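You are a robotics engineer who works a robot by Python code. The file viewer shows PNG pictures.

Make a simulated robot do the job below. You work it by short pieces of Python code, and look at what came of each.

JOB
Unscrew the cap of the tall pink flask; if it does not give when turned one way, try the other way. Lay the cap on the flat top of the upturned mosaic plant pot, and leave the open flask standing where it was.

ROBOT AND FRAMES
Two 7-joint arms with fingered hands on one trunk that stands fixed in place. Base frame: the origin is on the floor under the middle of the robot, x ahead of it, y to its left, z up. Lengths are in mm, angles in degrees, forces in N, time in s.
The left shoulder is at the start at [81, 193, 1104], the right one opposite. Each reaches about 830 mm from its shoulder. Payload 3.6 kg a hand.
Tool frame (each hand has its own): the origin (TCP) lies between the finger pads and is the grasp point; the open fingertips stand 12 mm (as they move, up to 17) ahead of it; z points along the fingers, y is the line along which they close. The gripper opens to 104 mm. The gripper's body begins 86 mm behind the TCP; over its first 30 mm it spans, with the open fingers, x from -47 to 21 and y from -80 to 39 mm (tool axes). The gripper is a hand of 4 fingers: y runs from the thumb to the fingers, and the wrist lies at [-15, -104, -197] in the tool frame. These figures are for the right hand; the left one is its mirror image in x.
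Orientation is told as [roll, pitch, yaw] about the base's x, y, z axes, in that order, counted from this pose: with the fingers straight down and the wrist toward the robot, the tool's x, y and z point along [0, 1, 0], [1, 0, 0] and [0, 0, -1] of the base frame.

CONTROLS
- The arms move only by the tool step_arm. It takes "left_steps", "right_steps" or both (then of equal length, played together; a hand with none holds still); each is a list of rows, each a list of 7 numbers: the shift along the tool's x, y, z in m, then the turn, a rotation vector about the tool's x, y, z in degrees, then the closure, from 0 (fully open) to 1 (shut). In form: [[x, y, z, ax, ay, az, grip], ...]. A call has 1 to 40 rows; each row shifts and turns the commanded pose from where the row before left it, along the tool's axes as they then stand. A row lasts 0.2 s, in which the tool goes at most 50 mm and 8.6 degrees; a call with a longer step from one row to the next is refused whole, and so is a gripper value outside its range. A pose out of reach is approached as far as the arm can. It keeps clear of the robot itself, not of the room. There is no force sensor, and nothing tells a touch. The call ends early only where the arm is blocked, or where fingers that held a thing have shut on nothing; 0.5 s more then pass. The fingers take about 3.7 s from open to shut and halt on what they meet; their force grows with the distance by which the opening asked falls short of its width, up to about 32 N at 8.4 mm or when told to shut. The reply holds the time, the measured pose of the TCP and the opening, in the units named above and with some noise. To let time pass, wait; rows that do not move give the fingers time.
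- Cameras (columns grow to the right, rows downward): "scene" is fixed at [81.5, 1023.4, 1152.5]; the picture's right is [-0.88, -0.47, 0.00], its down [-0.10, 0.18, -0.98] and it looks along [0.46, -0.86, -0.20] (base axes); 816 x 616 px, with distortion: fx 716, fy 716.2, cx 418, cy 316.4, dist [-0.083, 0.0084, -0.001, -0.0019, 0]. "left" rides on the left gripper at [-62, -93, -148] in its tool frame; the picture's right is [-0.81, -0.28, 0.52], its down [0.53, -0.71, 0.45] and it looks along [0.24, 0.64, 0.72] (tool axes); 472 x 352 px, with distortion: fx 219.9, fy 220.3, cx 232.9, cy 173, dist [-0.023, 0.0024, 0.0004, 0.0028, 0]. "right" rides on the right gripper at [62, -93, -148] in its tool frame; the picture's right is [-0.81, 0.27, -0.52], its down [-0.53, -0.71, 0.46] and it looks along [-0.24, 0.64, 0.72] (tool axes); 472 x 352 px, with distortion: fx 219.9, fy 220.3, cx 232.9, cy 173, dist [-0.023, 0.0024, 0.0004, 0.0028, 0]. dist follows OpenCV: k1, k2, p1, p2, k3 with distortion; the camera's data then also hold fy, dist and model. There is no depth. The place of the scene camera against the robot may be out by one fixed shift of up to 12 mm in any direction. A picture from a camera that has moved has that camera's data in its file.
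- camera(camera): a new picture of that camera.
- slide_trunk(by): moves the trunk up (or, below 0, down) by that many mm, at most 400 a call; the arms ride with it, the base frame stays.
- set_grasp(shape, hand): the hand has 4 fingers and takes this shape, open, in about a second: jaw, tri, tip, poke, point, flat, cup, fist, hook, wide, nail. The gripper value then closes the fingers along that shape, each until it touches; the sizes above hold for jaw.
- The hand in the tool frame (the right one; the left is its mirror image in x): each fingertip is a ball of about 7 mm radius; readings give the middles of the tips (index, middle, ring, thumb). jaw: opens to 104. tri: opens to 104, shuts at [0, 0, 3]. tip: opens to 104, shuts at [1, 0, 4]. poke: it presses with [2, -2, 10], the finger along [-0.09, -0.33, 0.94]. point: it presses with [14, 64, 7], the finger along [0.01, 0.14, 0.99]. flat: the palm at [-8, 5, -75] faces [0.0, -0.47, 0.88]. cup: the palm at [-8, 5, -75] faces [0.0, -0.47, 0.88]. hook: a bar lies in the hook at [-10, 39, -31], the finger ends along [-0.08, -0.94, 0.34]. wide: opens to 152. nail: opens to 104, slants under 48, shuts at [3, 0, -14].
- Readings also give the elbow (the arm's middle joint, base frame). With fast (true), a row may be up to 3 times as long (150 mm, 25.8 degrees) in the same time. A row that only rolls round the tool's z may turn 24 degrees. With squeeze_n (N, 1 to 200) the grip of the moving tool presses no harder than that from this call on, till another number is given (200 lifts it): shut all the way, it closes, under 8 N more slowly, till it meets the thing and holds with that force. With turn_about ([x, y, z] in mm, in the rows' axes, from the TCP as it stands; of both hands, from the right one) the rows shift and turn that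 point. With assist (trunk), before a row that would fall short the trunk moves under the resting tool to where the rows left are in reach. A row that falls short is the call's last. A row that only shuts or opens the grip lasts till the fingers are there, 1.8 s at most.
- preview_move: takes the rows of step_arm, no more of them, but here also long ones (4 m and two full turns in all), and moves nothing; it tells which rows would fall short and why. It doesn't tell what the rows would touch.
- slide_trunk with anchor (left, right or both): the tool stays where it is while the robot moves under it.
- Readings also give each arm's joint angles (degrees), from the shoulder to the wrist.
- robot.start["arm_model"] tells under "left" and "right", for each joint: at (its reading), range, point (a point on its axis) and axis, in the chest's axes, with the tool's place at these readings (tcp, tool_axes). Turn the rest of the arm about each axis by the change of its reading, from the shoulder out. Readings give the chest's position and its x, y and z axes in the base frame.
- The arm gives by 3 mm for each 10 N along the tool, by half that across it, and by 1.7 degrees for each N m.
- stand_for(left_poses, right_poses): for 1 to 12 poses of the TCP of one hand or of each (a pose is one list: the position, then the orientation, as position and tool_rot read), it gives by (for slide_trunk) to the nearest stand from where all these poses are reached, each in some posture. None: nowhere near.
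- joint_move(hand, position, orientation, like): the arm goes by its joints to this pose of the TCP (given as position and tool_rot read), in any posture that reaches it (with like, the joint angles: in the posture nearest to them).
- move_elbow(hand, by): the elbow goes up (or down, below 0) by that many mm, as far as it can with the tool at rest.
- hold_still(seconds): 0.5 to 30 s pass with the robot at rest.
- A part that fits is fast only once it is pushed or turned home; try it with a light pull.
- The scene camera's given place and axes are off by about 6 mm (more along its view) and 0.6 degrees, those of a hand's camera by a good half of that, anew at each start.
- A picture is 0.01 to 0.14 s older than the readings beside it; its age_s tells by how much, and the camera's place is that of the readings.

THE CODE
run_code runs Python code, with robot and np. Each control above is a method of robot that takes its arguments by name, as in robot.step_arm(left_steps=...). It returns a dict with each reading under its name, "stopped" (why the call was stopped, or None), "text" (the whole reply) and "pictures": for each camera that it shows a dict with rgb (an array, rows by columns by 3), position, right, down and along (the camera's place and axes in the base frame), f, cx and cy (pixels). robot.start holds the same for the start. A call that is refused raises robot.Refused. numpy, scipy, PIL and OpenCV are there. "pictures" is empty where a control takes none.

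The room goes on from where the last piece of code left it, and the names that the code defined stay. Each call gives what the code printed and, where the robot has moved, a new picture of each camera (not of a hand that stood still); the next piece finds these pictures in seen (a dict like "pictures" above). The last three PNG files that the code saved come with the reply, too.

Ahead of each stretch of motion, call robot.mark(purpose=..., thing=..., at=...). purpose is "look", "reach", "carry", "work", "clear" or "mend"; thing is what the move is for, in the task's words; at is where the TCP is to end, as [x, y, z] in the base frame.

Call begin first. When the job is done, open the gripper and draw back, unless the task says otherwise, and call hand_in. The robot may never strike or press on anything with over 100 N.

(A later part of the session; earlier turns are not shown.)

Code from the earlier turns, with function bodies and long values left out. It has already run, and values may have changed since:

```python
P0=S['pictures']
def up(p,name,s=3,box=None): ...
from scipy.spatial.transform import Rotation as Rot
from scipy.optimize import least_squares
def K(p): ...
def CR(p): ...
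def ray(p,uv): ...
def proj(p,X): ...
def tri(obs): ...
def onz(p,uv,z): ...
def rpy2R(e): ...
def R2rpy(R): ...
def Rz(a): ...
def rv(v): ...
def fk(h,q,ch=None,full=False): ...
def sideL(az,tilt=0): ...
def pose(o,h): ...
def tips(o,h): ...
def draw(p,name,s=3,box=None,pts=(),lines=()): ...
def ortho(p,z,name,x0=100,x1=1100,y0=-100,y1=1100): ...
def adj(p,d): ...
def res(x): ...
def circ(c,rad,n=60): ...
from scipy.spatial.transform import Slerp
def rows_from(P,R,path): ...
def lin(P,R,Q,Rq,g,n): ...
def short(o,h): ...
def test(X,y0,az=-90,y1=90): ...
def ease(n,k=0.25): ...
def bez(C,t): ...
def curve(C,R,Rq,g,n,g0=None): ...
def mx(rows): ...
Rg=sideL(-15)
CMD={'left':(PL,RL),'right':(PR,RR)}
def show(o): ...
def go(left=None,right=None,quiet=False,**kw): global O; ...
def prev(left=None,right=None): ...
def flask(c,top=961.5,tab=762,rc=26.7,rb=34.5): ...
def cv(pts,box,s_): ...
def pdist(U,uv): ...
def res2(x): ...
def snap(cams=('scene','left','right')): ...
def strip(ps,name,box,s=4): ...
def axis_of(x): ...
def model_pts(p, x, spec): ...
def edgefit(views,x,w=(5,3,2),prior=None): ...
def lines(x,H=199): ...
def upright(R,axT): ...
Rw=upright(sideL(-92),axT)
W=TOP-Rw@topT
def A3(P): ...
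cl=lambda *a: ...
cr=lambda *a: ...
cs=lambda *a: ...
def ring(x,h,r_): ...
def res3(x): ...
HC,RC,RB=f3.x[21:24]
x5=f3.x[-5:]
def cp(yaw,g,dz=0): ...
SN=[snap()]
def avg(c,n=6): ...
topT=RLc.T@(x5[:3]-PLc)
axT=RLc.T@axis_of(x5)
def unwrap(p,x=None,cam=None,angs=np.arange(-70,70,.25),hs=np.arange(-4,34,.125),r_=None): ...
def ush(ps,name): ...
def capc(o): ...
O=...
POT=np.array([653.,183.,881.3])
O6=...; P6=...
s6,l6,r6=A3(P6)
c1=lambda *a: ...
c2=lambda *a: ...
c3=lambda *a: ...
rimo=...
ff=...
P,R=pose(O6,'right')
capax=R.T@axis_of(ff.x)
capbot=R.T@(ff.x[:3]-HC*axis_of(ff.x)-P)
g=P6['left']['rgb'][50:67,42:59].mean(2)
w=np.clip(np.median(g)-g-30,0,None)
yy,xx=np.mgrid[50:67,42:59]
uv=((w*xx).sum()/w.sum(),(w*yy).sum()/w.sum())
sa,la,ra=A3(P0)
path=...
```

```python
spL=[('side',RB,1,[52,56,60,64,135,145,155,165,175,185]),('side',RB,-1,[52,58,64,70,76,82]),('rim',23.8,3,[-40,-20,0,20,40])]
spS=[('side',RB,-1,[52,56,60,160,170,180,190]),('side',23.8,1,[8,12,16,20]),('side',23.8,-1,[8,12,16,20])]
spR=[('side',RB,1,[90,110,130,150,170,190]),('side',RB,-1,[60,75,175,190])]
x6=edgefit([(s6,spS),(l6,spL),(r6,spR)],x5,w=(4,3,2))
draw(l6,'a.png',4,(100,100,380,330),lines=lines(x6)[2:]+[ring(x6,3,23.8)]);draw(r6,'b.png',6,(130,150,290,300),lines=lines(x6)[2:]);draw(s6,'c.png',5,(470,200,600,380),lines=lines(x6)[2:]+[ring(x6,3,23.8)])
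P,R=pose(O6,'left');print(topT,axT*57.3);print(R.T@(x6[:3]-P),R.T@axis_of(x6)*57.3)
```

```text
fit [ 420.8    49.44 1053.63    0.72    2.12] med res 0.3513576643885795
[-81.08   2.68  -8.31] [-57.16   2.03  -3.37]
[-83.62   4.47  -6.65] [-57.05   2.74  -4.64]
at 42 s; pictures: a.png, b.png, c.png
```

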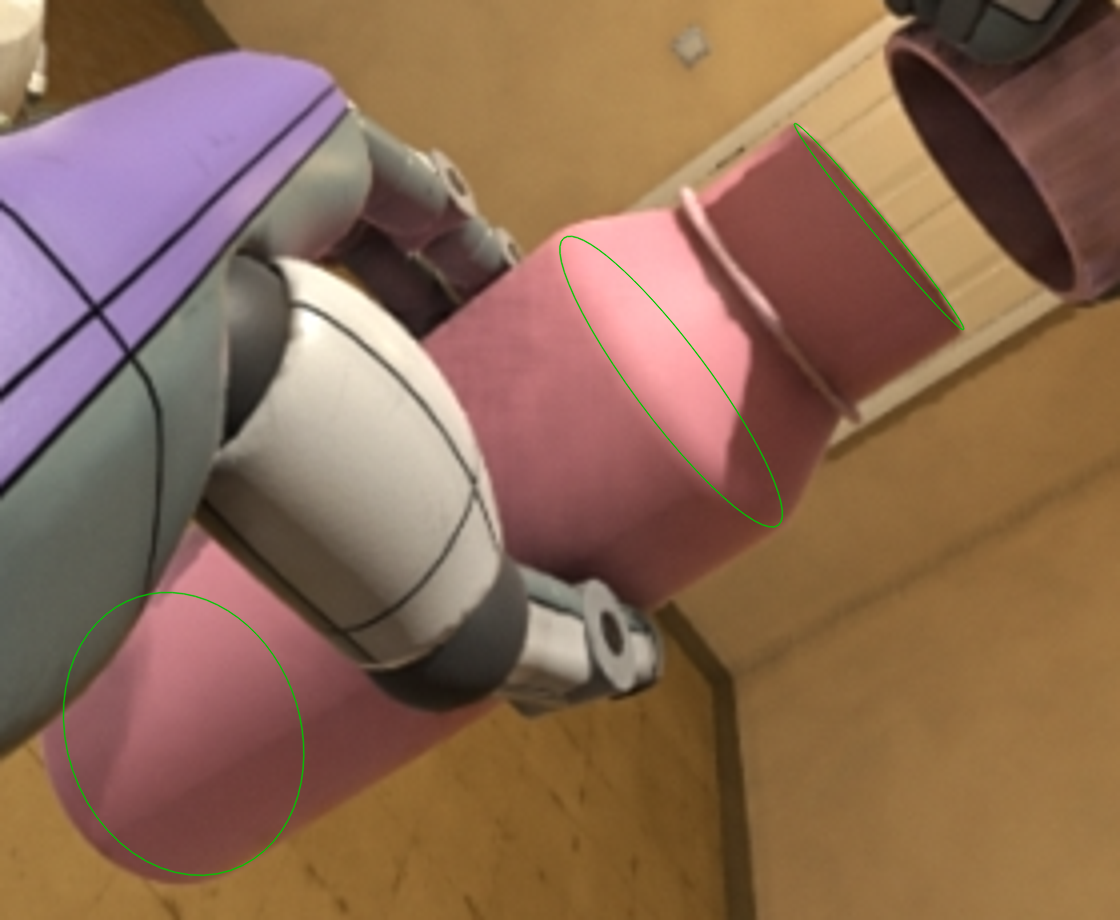

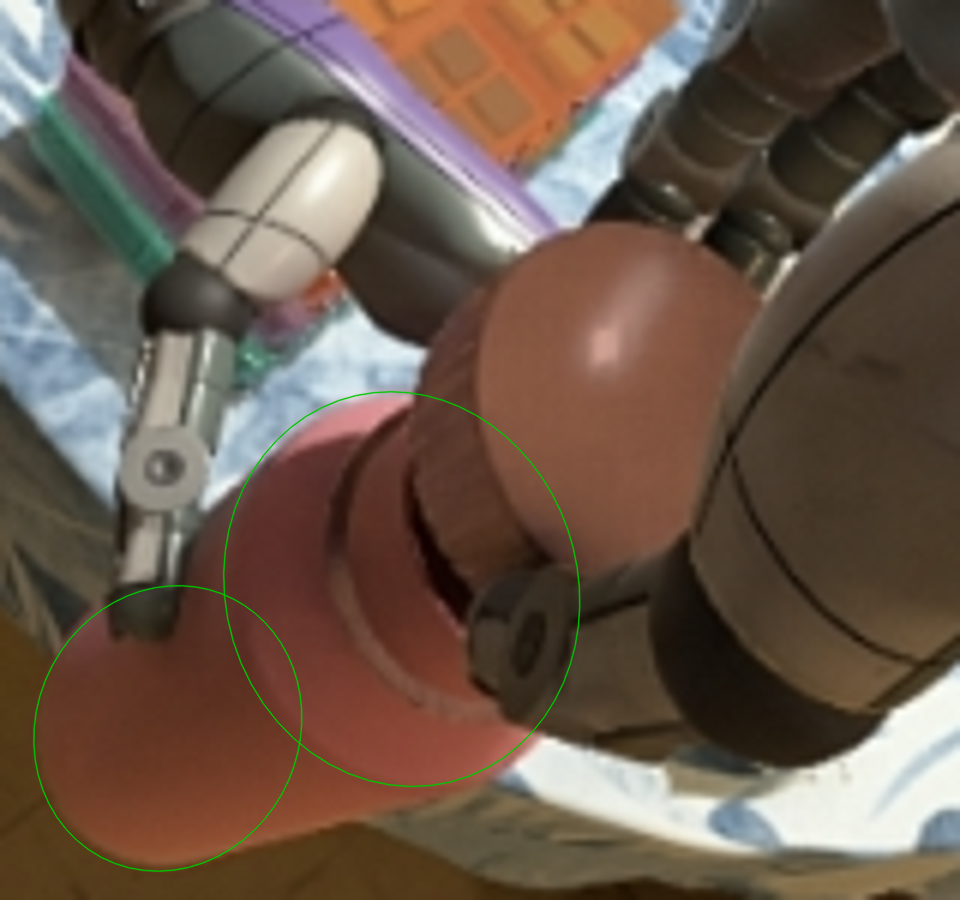

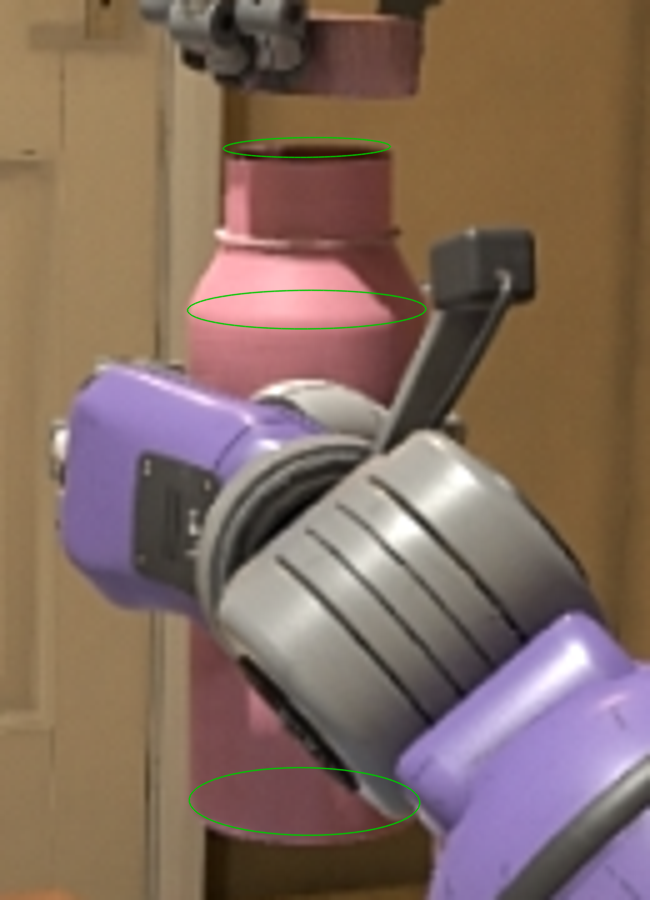

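```python
P,R=pose(O6,'left');axT=R.T@axis_of(x6);botT=R.T@(x6[:3]-201*axis_of(x6)-P)
HOME=np.array([388.7,630.,762.]);POT=np.array([652.8,184,882.])
Rh=upright(sideL(-15),axT);H=HOME+[0,0,20]-Rh@botT
Rp=upright(rpy2R([0,0,28]),capax);Qp=POT+[-5,-3,0]-Rp@capbot
N=30;nl=24
CC=[W,[440,90,1045],[460,330,1025],H+[10,-30,150],H]
sl=Slerp([0,1],Rot.from_matrix([Rw,Rh]))
lp=[(W,Rw,1.0)]*(N-nl)+[(bez(CC,t),sl(min(1,t**1.6)).as_matrix(),1.0) for t in ease(nl)]
Pr,Rr=CMD['right'];sr=Slerp([0,1],Rot.from_matrix([Rr,Rp]))
rp=[(bez([Pr,[600,50,1100],Qp+[0,-10,210],Qp+[0,0,15]],t),sr(1-max(0,1-t)**2.5).as_matrix(),1.0) for t in ease(N,.12)]
def seg(a,b,n=20): return np.linspace(a,b,n)
SH=np.array([81,-193,1105.])
for (P,R,g),(Q,Rq,_) in zip(lp,rp):
    B=P+R@botT;F=seg(B,B+[0,0,197]);wr=Q+Rq@[-15,-104,-197]
    def d(X): return np.hypot(np.maximum(0,np.linalg.norm(X[:,:2]-B[:2],axis=1)-35),np.maximum(0,X[:,2]-B[2]-197)).min()
    LH=np.array([[x,y,z] for x in(-20,40) for y,z in((45,0),(55,-45),(40,-90))])@R.T+P
    print(B,'hand',round(d(seg(Q-[0,0,12],Q+[0,0,90]))-55),'arm',round(d(seg(wr,SH))-60),'cam',round(d(np.array([Q+Rq@[62,-93,-148]]))-25),'hands',round(np.linalg.norm(LH-Q,axis=1).min()-50))
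prev(lp,rp)
```

```text
[418.17  43.08 852.8 ] hand -36 arm 164 cam 168 hands 50
[418.17  43.08 852.8 ] hand -35 arm 163 cam 166 hands 47
[418.17  43.08 852.8 ] hand -33 arm 161 cam 164 hands 44
[418.17  43.08 852.8 ] hand -29 arm 158 cam 162 hands 44
[418.17  43.08 852.8 ] hand -16 arm 156 cam 162 hands 48
[418.17  43.08 852.8 ] hand -2 arm 153 cam 163 hands 51
[419.16  45.26 856.29] hand 9 arm 148 cam 161 hands 52
[420.84  49.75 861.92] hand 20 arm 142 cam 156 hands 53
[423.18  57.71 869.16] hand 28 arm 135 cam 149 hands 54
[426.08  70.62 877.37] hand 36 arm 130 cam 140 hands 56
[429.32  90.19 885.82] hand 44 arm 128 cam 130 hands 59
[432.37 116.27 893.38] hand 53 arm 131 cam 122 hands 64
[434.68 146.36 899.23] hand 66 arm 138 cam 116 hands 75
[436.16 179.84 903.58] hand 82 arm 150 cam 116 hands 94
[436.72 216.12 906.55] hand 103 arm 167 cam 123 hands 118
[436.32 254.55 908.23] hand 127 arm 186 cam 136 hands 147
[434.95 294.48 908.63] hand 154 arm 209 cam 155 hands 179
[432.65 335.25 907.71] hand 184 arm 235 cam 178 hands 214
[429.48 376.19 905.38] hand 215 arm 261 cam 205 hands 250
[425.51 416.58 901.49] hand 247 arm 289 cam 233 hands 287
[420.9  455.73 895.83] hand 279 arm 317 cam 263 hands 323
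[415.79 492.88 888.12] hand 309 arm 345 cam 291 hands 359
[410.39 527.3  878.05] hand 338 arm 372 cam 319 hands 392
[404.94 558.22 865.23] hand 364 arm 397 cam 345 hands 422
[399.68 584.86 849.23] hand 387 arm 419 cam 367 hands 448
[395.38 604.51 831.69] hand 404 arm 436 cam 384 hands 468
[392.35 617.06 814.92] hand 414 arm 445 cam 394 hands 481
[390.39 624.41 800.27] hand 420 arm 450 cam 399 hands 489
[389.26 628.28 788.97] hand 423 arm 453 cam 402 hands 493
[388.7 630.  782. ] hand 424 arm 455 cam 404 hands 495
[array([40.9,  5.6]), array([18.3,  3.6])] every row is in reach
left fingertips at the last pose, as now bent (base frame): [[403.0, 663.0, 907.0], [402.0, 665.0, 890.0], [396.0, 666.0, 874.0], [382.0, 591.0, 899.0]]
right fingertips at the last pose, as now bent (base frame): [[671.0, 206.0, 903.0], [680.0, 191.0, 903.0], [682.0, 174.0, 908.0], [619.0, 173.0, 908.0]]
at 42 s; pictures: scene
```

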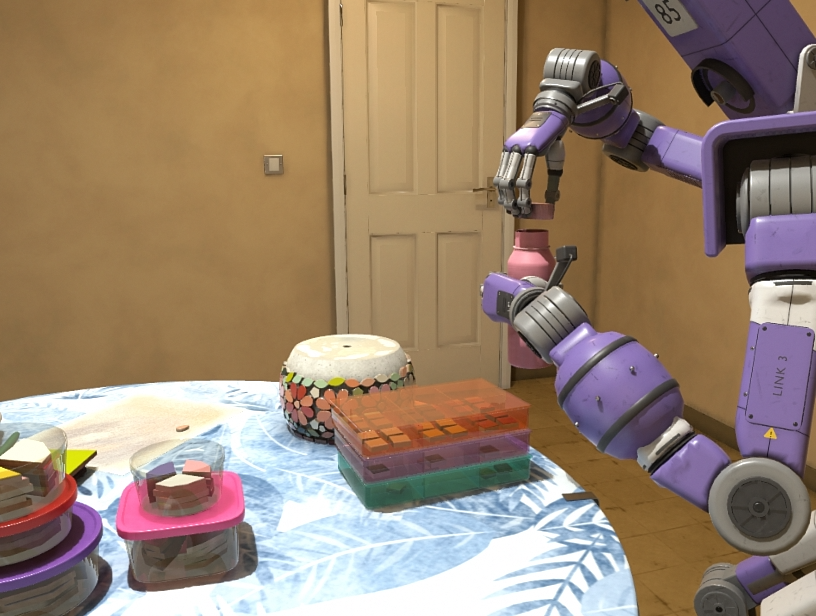

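```python
robot.mark(purpose='carry',thing='cap of the tall pink flask',at=Qp.tolist())
go(lp,rp);O7=O;P7=snap();s7,l7,r7=A3(P7)
P,R=pose(O,'right');cb=P+R@capbot;print(cb)
draw(s7,'a.png',8,(280,290,420,380),lines=[circ(cb,RC),circ(cb+[0,0,HC],RC),circ([cb[0],cb[1],882],RC)])
draw(s7,'b.png',8,(280,290,420,380))
```

```text
stopped None
time_s 48.9
left_position [389.3, 628.0, 900.0]
left_tool_rot [-85.3, -2.9, 74.9]
left_gripper_width 51.1
left_shape jaw
left_fingertips [[-4.9, 37.0, 3.2], [11.6, 36.7, 4.7], [27.9, 36.6, 0.1], [1.3, -38.6, 3.1]]
left_joint angles [20.5, 21.8, 65.9, 95.2, 84.7, -42.1, 26.8]
left_elbow [37.2, 333.1, 825.0]
right_position [648.9, 188.3, 909.2]
right_tool_rot [-0.4, 2.9, 28.1]
right_gripper_width 44.9
right_shape jaw
right_fingertips [[6.0, 29.0, 3.6], [-10.2, 29.9, 4.2], [-27.4, 24.0, -0.1], [-0.3, -30.8, 3.1]]
right_joint angles [124.9, -15.9, -94.8, 36.6, -100.2, 58.1, -151.0]
right_elbow [370.7, -79.4, 1116.6]
left joints allow a turn about the tool's z of [90.0, -150.0]
right joints allow a turn about the tool's z of [10.0, -10.0]
chest position [64.0, 1.3, 1114.6]
left err [ 0.86 -1.6   1.  ] [0.17 0.01 0.01] w 51.1
right err [1.36 2.86 1.01] [-0.02 -0.11  0.11] w 44.9
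[649.19 183.86 898.01]
at 49 s; pictures: scene, right, left, a.png, b.png
```

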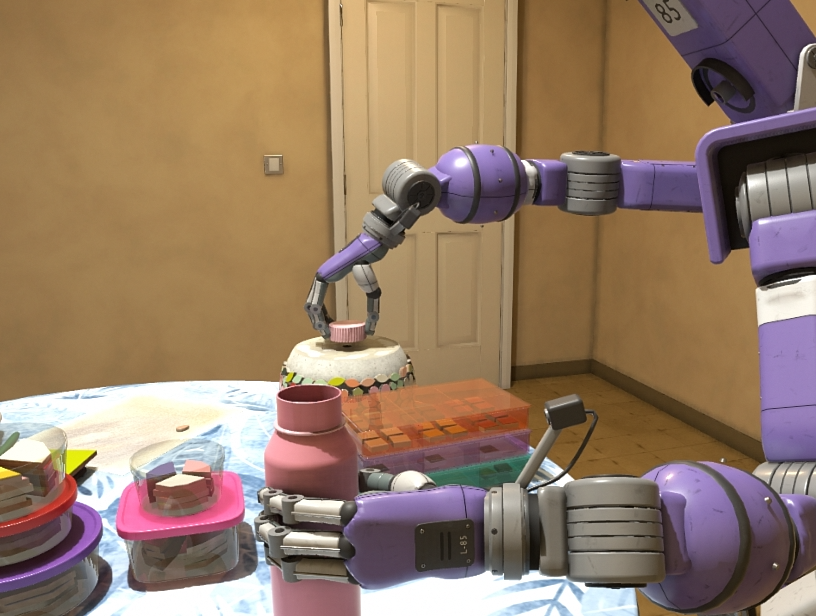

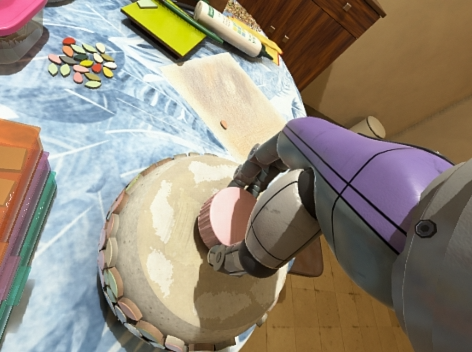

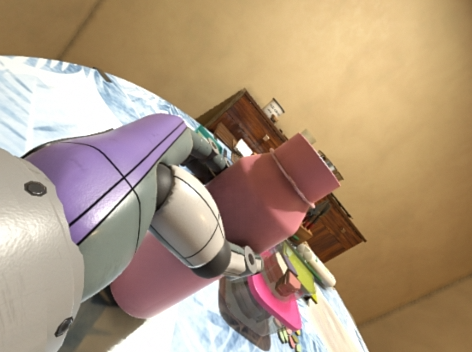

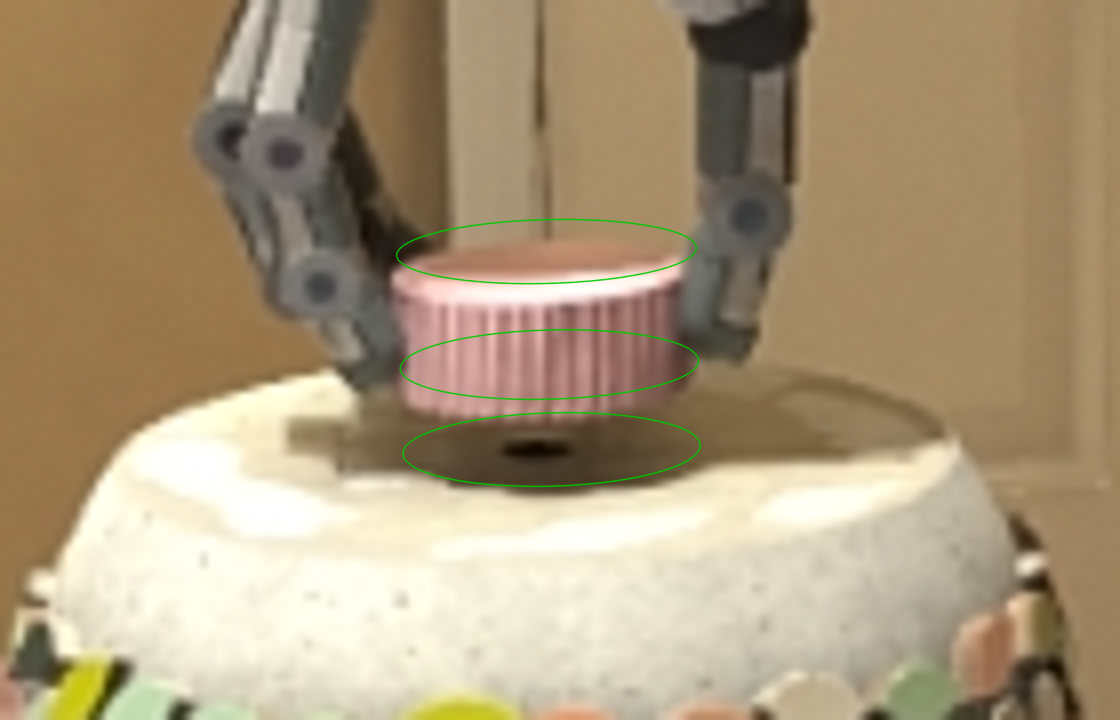

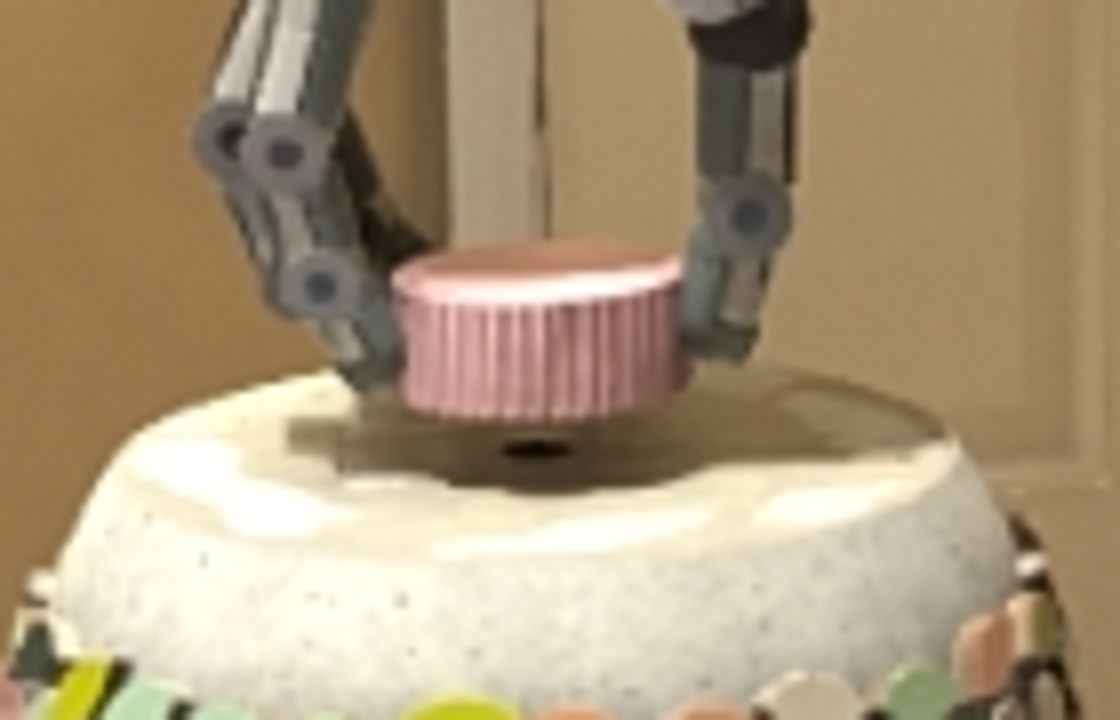

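```python
Q0=CMD['right'][0];Q1=Q0-[0,0,13.5]
robot.mark(purpose='carry',thing='cap of the tall pink flask',at=Q1.tolist())
path=curve([Q0,Q1],Rp,Rp,1.0,5)
if prev(right=path):
    go(right=path,quiet=True);print(O['right_fingertips']);P8=snap();s8,l8,r8=A3(P8)
    draw(s8,'a.png',8,(280,290,420,380),lines=[circ([cb[0],cb[1],882],RC)])
    strip([P7['right'],P8['right']],'b.png',(150,150,290,300),5)
```

```text
[array([3.3, 0. ])] every row is in reach
right fingertips at the last pose, as now bent (base frame): [[671.0, 206.0, 890.0], [679.0, 192.0, 890.0], [682.0, 174.0, 894.0], [621.0, 172.0, 894.0]]
left err [ 1.06 -1.7   1.  ] [0.17 0.01 0.01] w 51.1
right err [-0.34  2.46 -0.29] [-0.02 -0.11  0.11] w 44.9
[[6.0, 29.0, 3.6], [-10.2, 29.9, 4.2], [-27.4, 24.0, -0.1], [-0.3, -30.8, 3.1]]
at 50 s; pictures: scene, right, a.png, b.png
```

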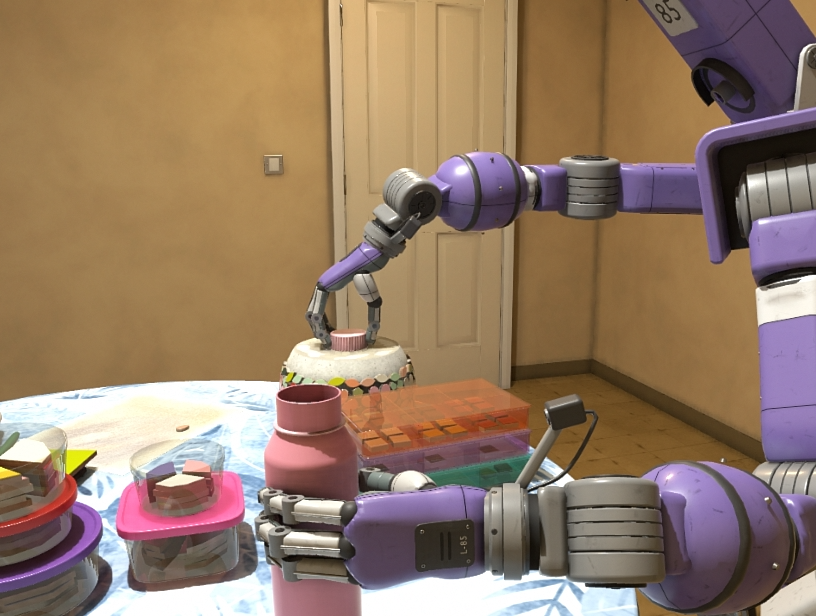

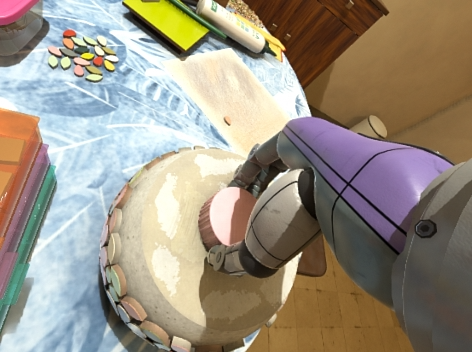

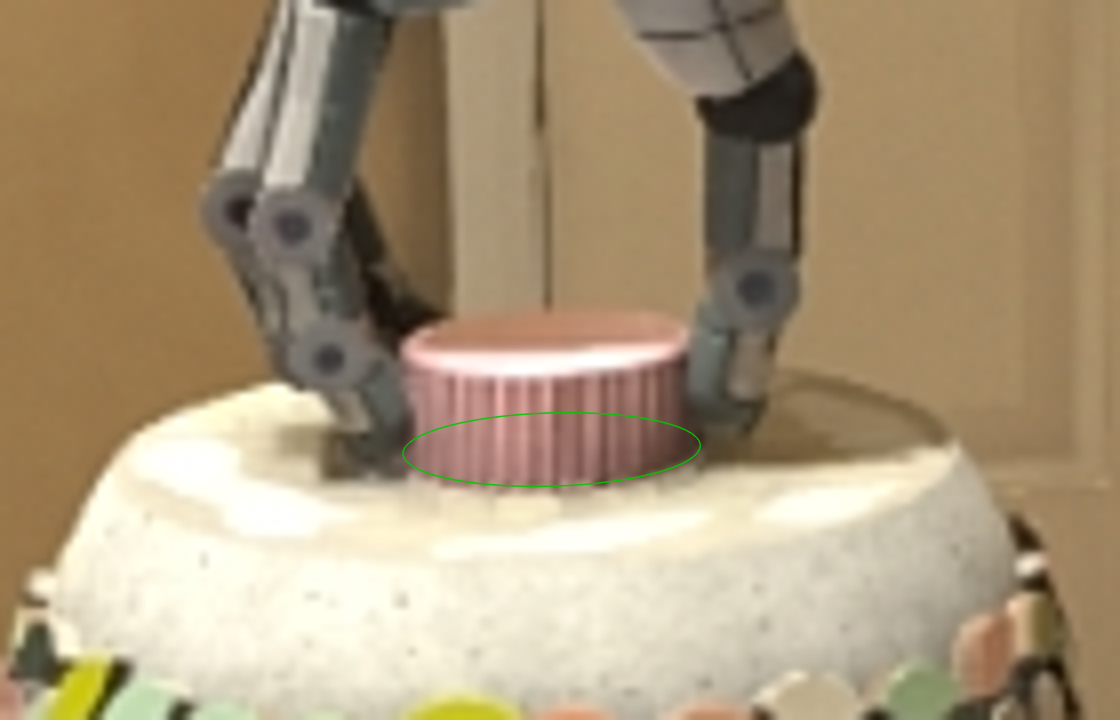

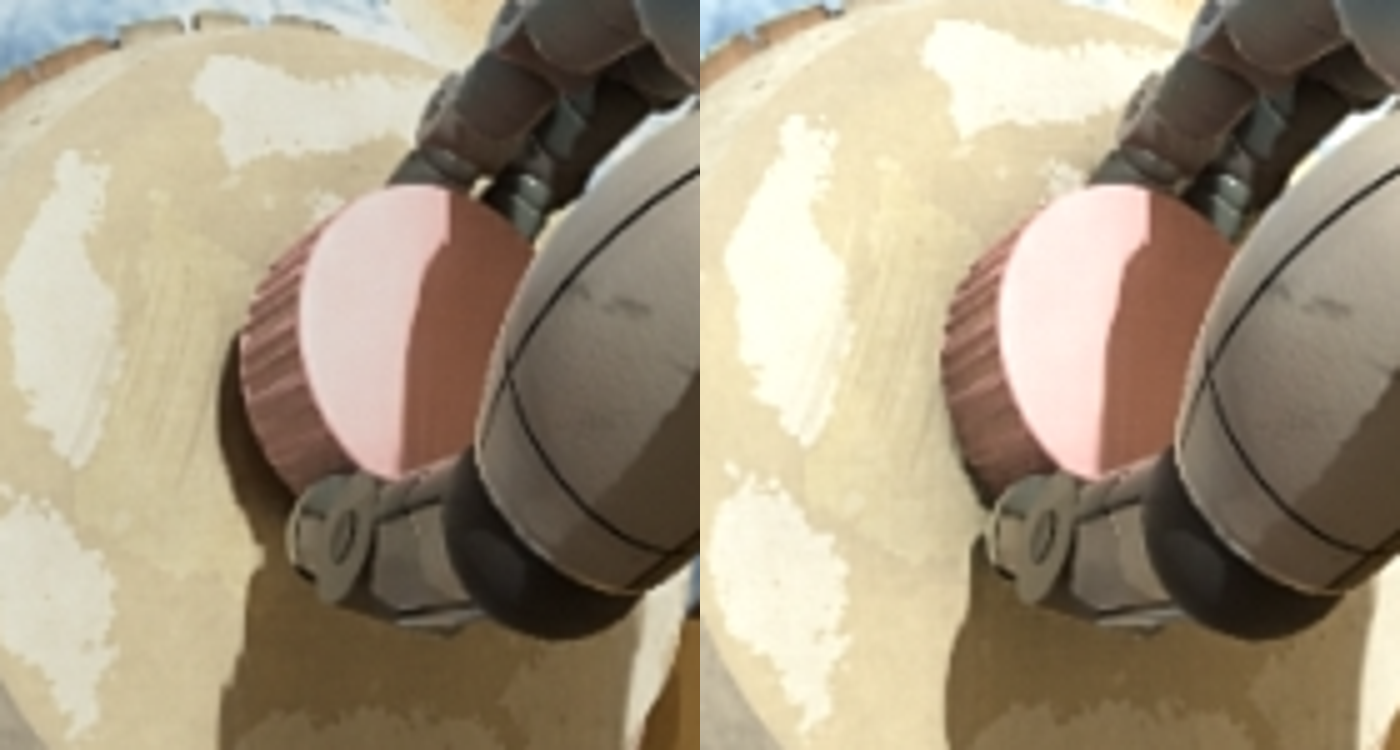

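```python
E=Q1+[-60,-50,150]
path=[(Q1,Rp,.3)]+curve([Q1,Q1+[0,0,80],E],Rp,rpy2R([0,0,20]),0.0,8,.3)
if prev(right=path):
    robot.mark(purpose='clear',thing='cap of the tall pink flask',at=E.tolist())
    go(right=[(a,b,max(0,g)) for a,b,g in path],quiet=True);O9=O;P9=snap();s9,l9,r9=A3(P9)
    P,R=pose(O,'left');B=P+R@botT;print(B)
    spS=[('side',RB,-1,[52,56,60,66,160,170]),('side',RB,1,[52,56,160,170]),('side',23.8,1,[8,12,16,20]),('side',23.8,-1,[8,12,16,20]),('rim',23.8,3,[150,180,210])]
    x9=edgefit([(s9,spS),(l9,spL)],[*(B+[0,0,200]),0,0],w=(4,3,2))
    print('bottom',x9[:3]-199*axis_of(x9))
    draw(l9,'a.png',4,(80,100,380,352),lines=lines(x9)[2:]+[ring(x9,3,23.8),circ(HOME,RB)]);draw(s9,'b.png',4,(240,310,420,616),lines=lines(x9)[2:]+[ring(x9,3,23.8)])
    strip([P0['scene'],P9['scene']],'c.png',(240,370,380,616),5)
```

```text
[array([28. ,  1.3])] every row is in reach
right fingertips at the last pose, as now bent (base frame): [[613.0, 152.0, 1041.0], [620.0, 137.0, 1041.0], [620.0, 119.0, 1045.0], [559.0, 126.0, 1042.0]]
left err [ 0.96 -1.7   1.  ] [0.17 0.01 0.01] w 51.1
right err [0.46 2.26 0.01] [ 0.38 -0.18  0.1 ] w 99.2
[389.64 628.65 783.  ]
fit [388.44 626.98 981.54   0.18  -0.53] med res 0.30387227693793034
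bottom [387.8  628.83 782.55]
at 53 s; pictures: scene, right, a.png, b.png, c.png
```

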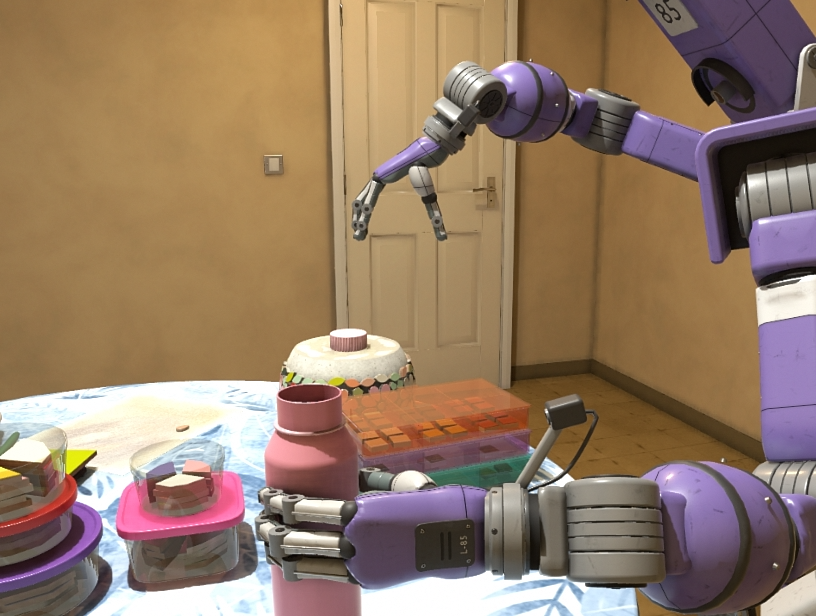

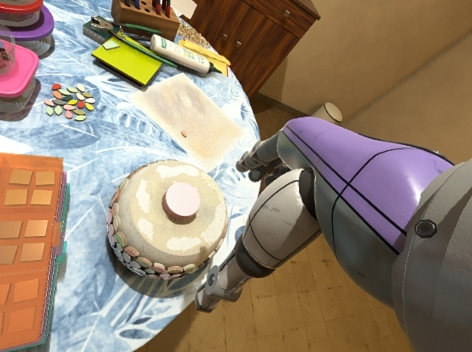

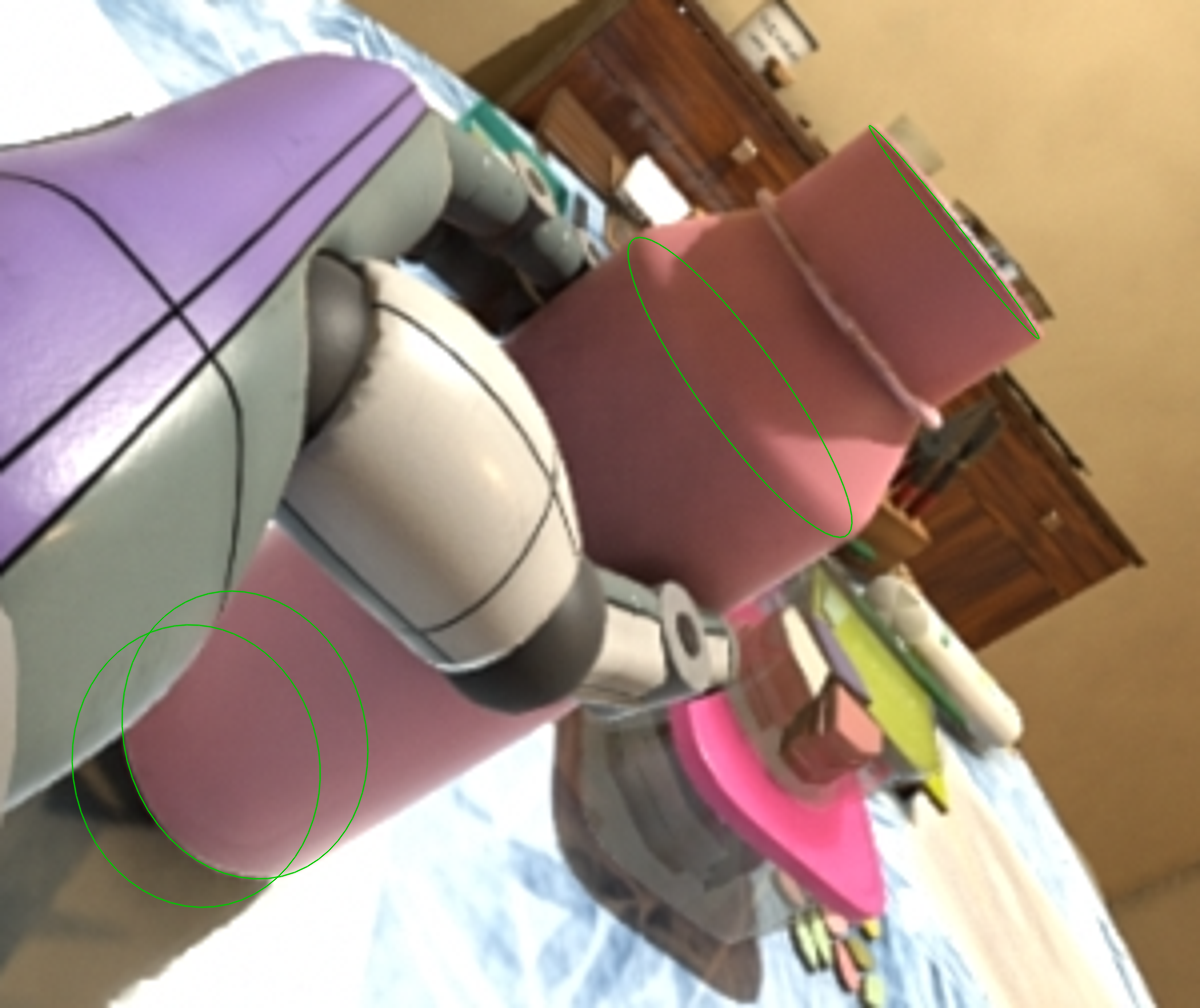

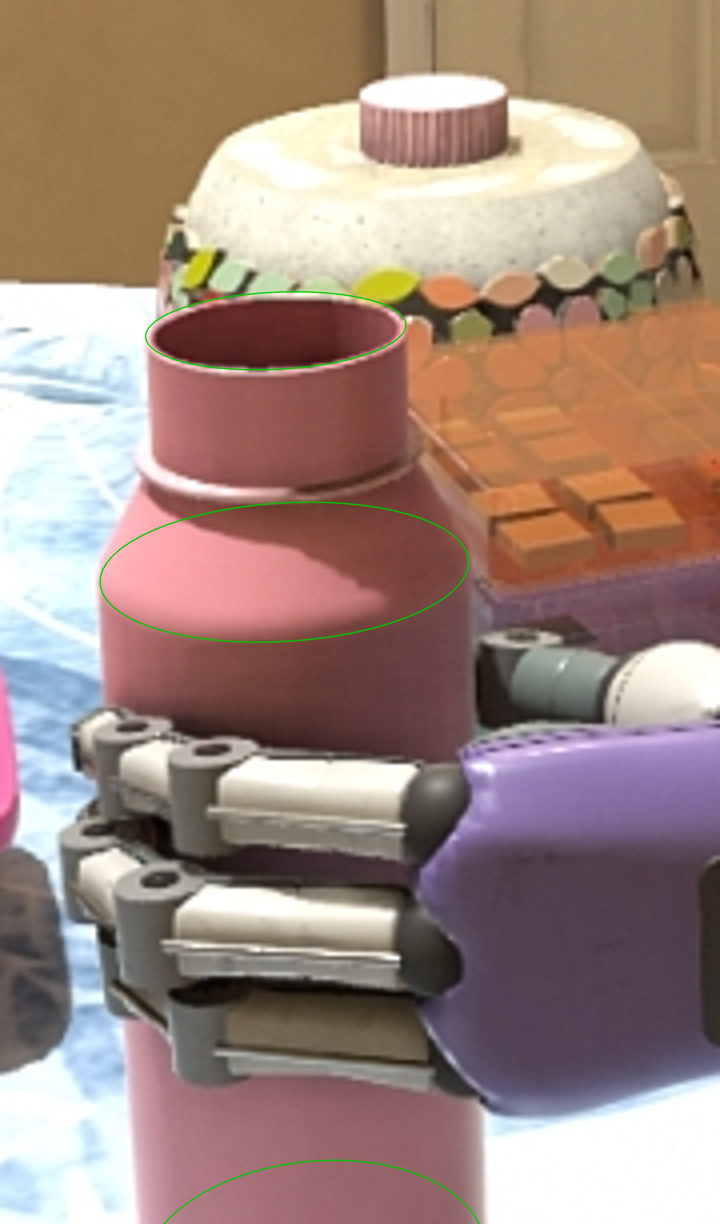

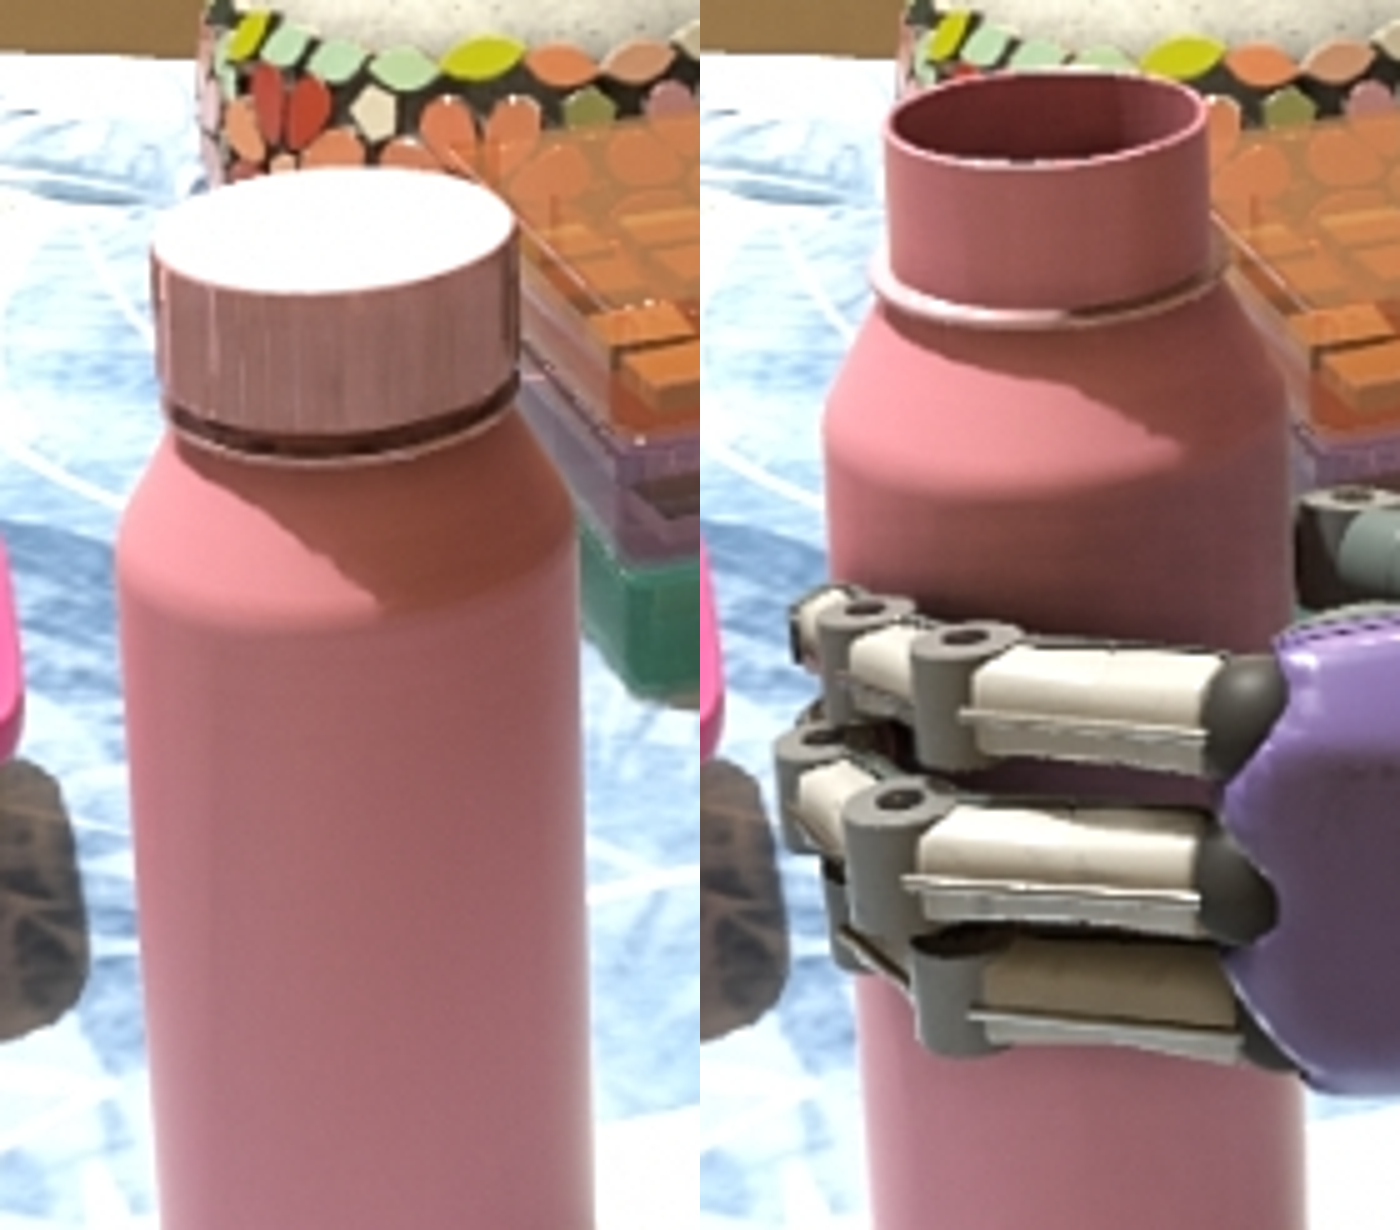

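```python
H1=H+[1.2,1.2,-21]
robot.mark(purpose='carry',thing='open flask',at=H1.tolist())
path=curve([H,H1],Rh,Rh,1.0,7)
if prev(left=path):
    go(left=path,quiet=True);print(O['left_fingertips']);P10=snap()
    strip([P0['scene'],P10['scene']],'c.png',(240,370,380,616),5)
    strip([P9['left'],P10['left']],'b.png',(70,100,370,352),3)
```

```text
[array([3.6, 0. ])] every row is in reach
left fingertips at the last pose, as now bent (base frame): [[404.0, 665.0, 886.0], [403.0, 666.0, 870.0], [398.0, 668.0, 853.0], [383.0, 592.0, 877.0]]
left err [0.06 0.5  2.3 ] [ 0.05 -0.06 -0.09] w 51.1
right err [ 0.76  2.56 -0.29] [0.19 0.07 0.2 ] w 99.2
[[-4.9, 37.0, 3.2], [11.0, 36.5, 4.1], [28.1, 37.0, 0.4], [0.0, -39.3, 2.6]]
at 55 s; pictures: scene, left, c.png, b.png
```

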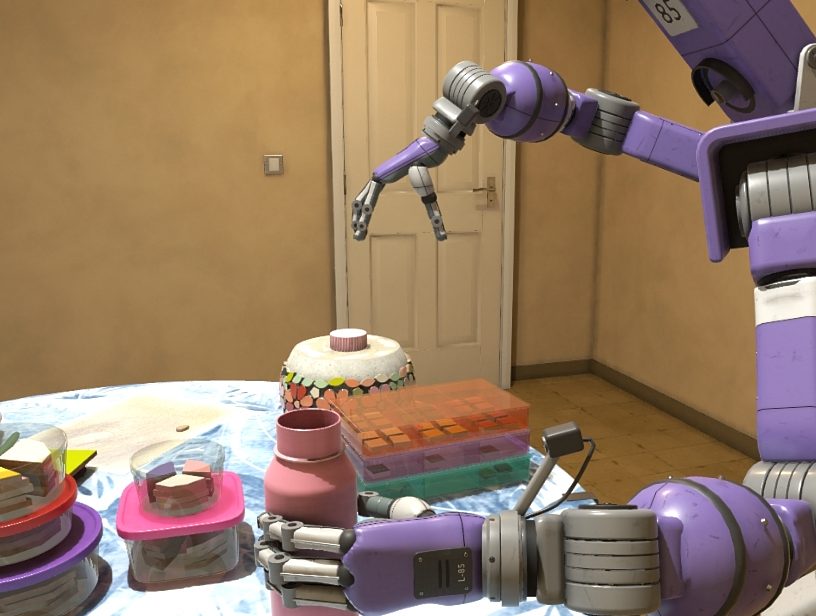

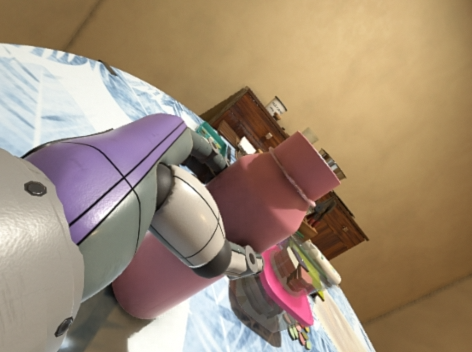

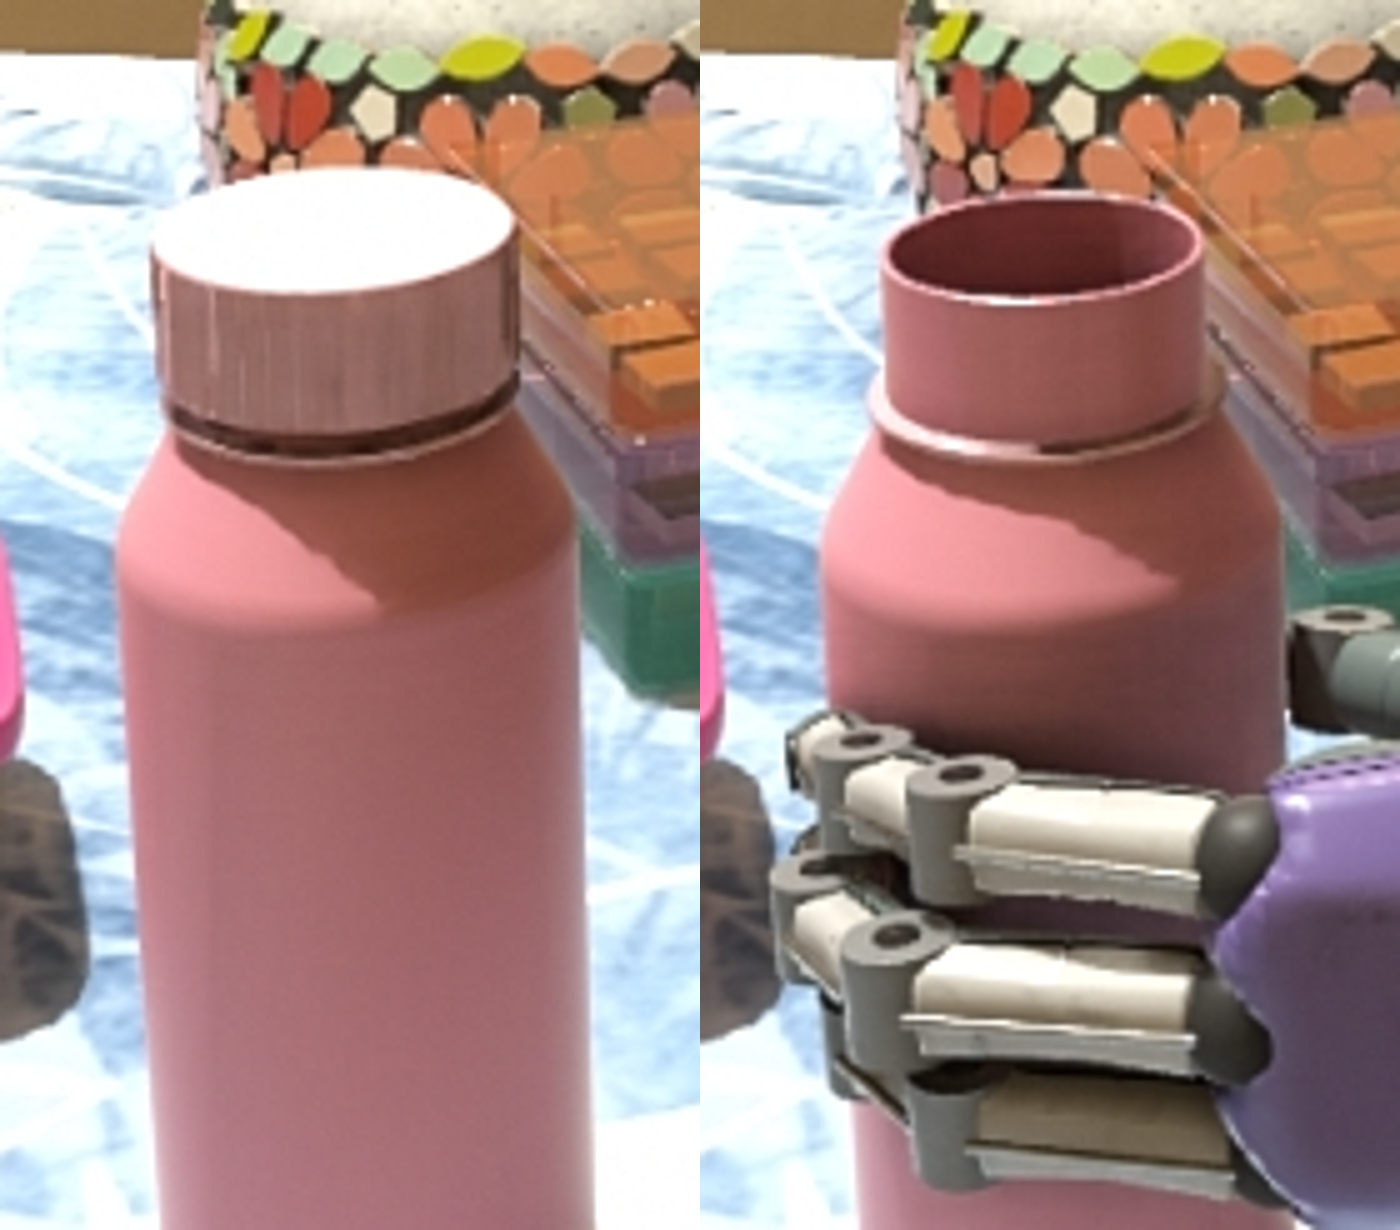

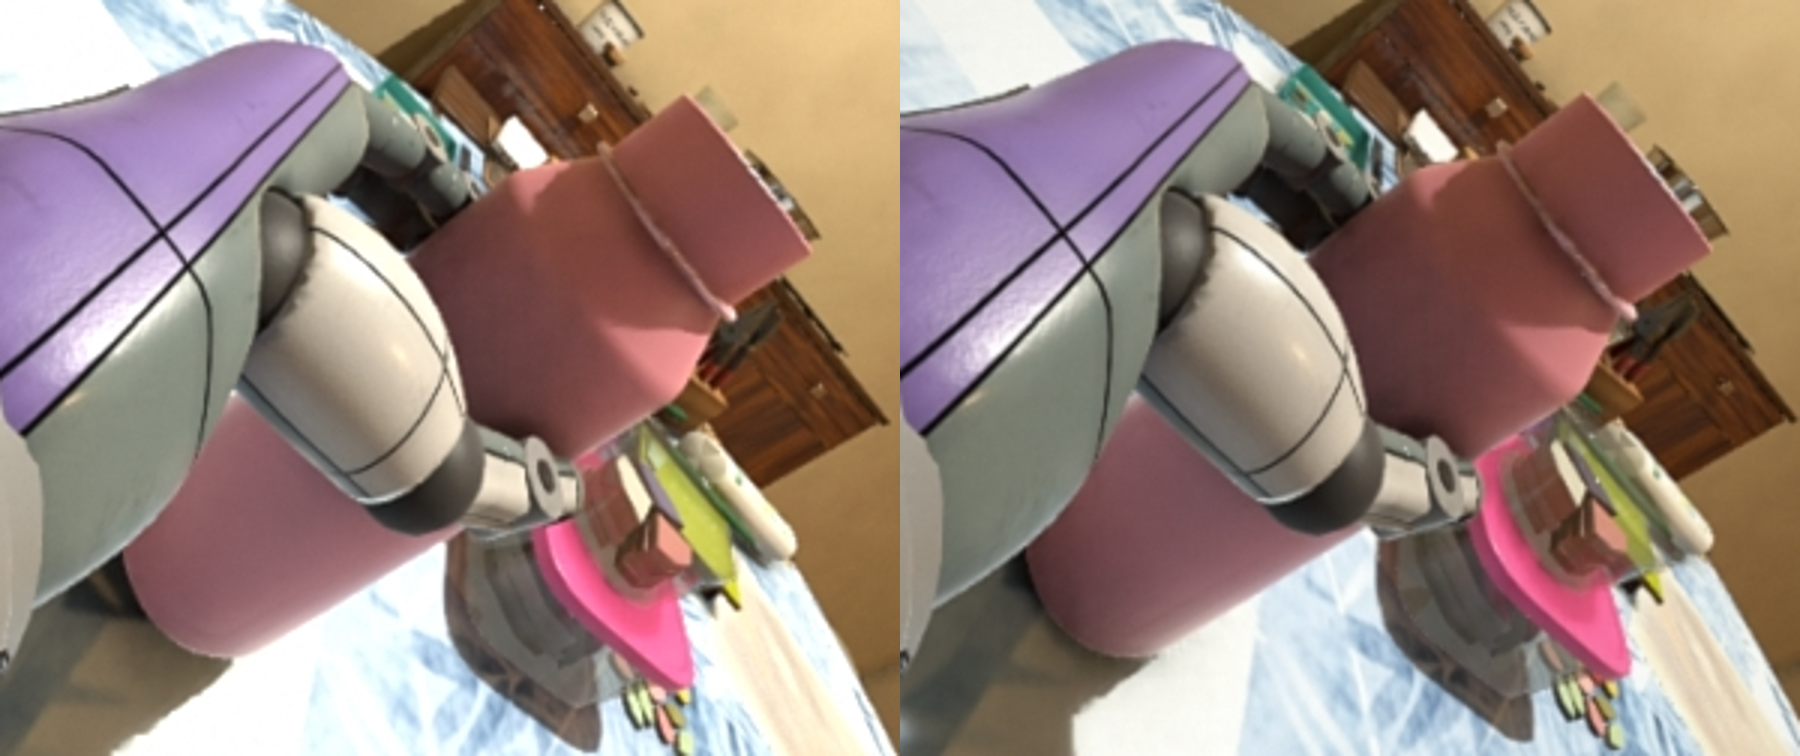

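```python
E=H1-Rg[:,2]*115+[0,0,40]
path=[(H1,Rh,0.)]+curve([H1,H1-Rg[:,2]*70,E],Rh,Rh,0.,8)
if prev(left=path):
    robot.mark(purpose='clear',thing='open flask',at=E.tolist())
    go(left=path,quiet=True);P11=snap()
    strip([P0['scene'],P11['scene']],'c.png',(0,310,620,616),1.5)
    strip([P0['scene'],P11['scene']],'b.png',(240,310,430,616),4)
```

```text
[array([19.4,  0. ])] every row is in reach
left fingertips at the last pose, as now bent (base frame): [[292.0, 694.0, 925.0], [291.0, 696.0, 909.0], [286.0, 698.0, 893.0], [271.0, 622.0, 917.0]]
left err [-0.56 -1.26  1.  ] [-0.02  0.06 -0.09] w 96.7
right err [ 0.66  2.36 -0.19] [0.19 0.07 0.2 ] w 99.2
at 59 s; pictures: scene, left, c.png, b.png
```

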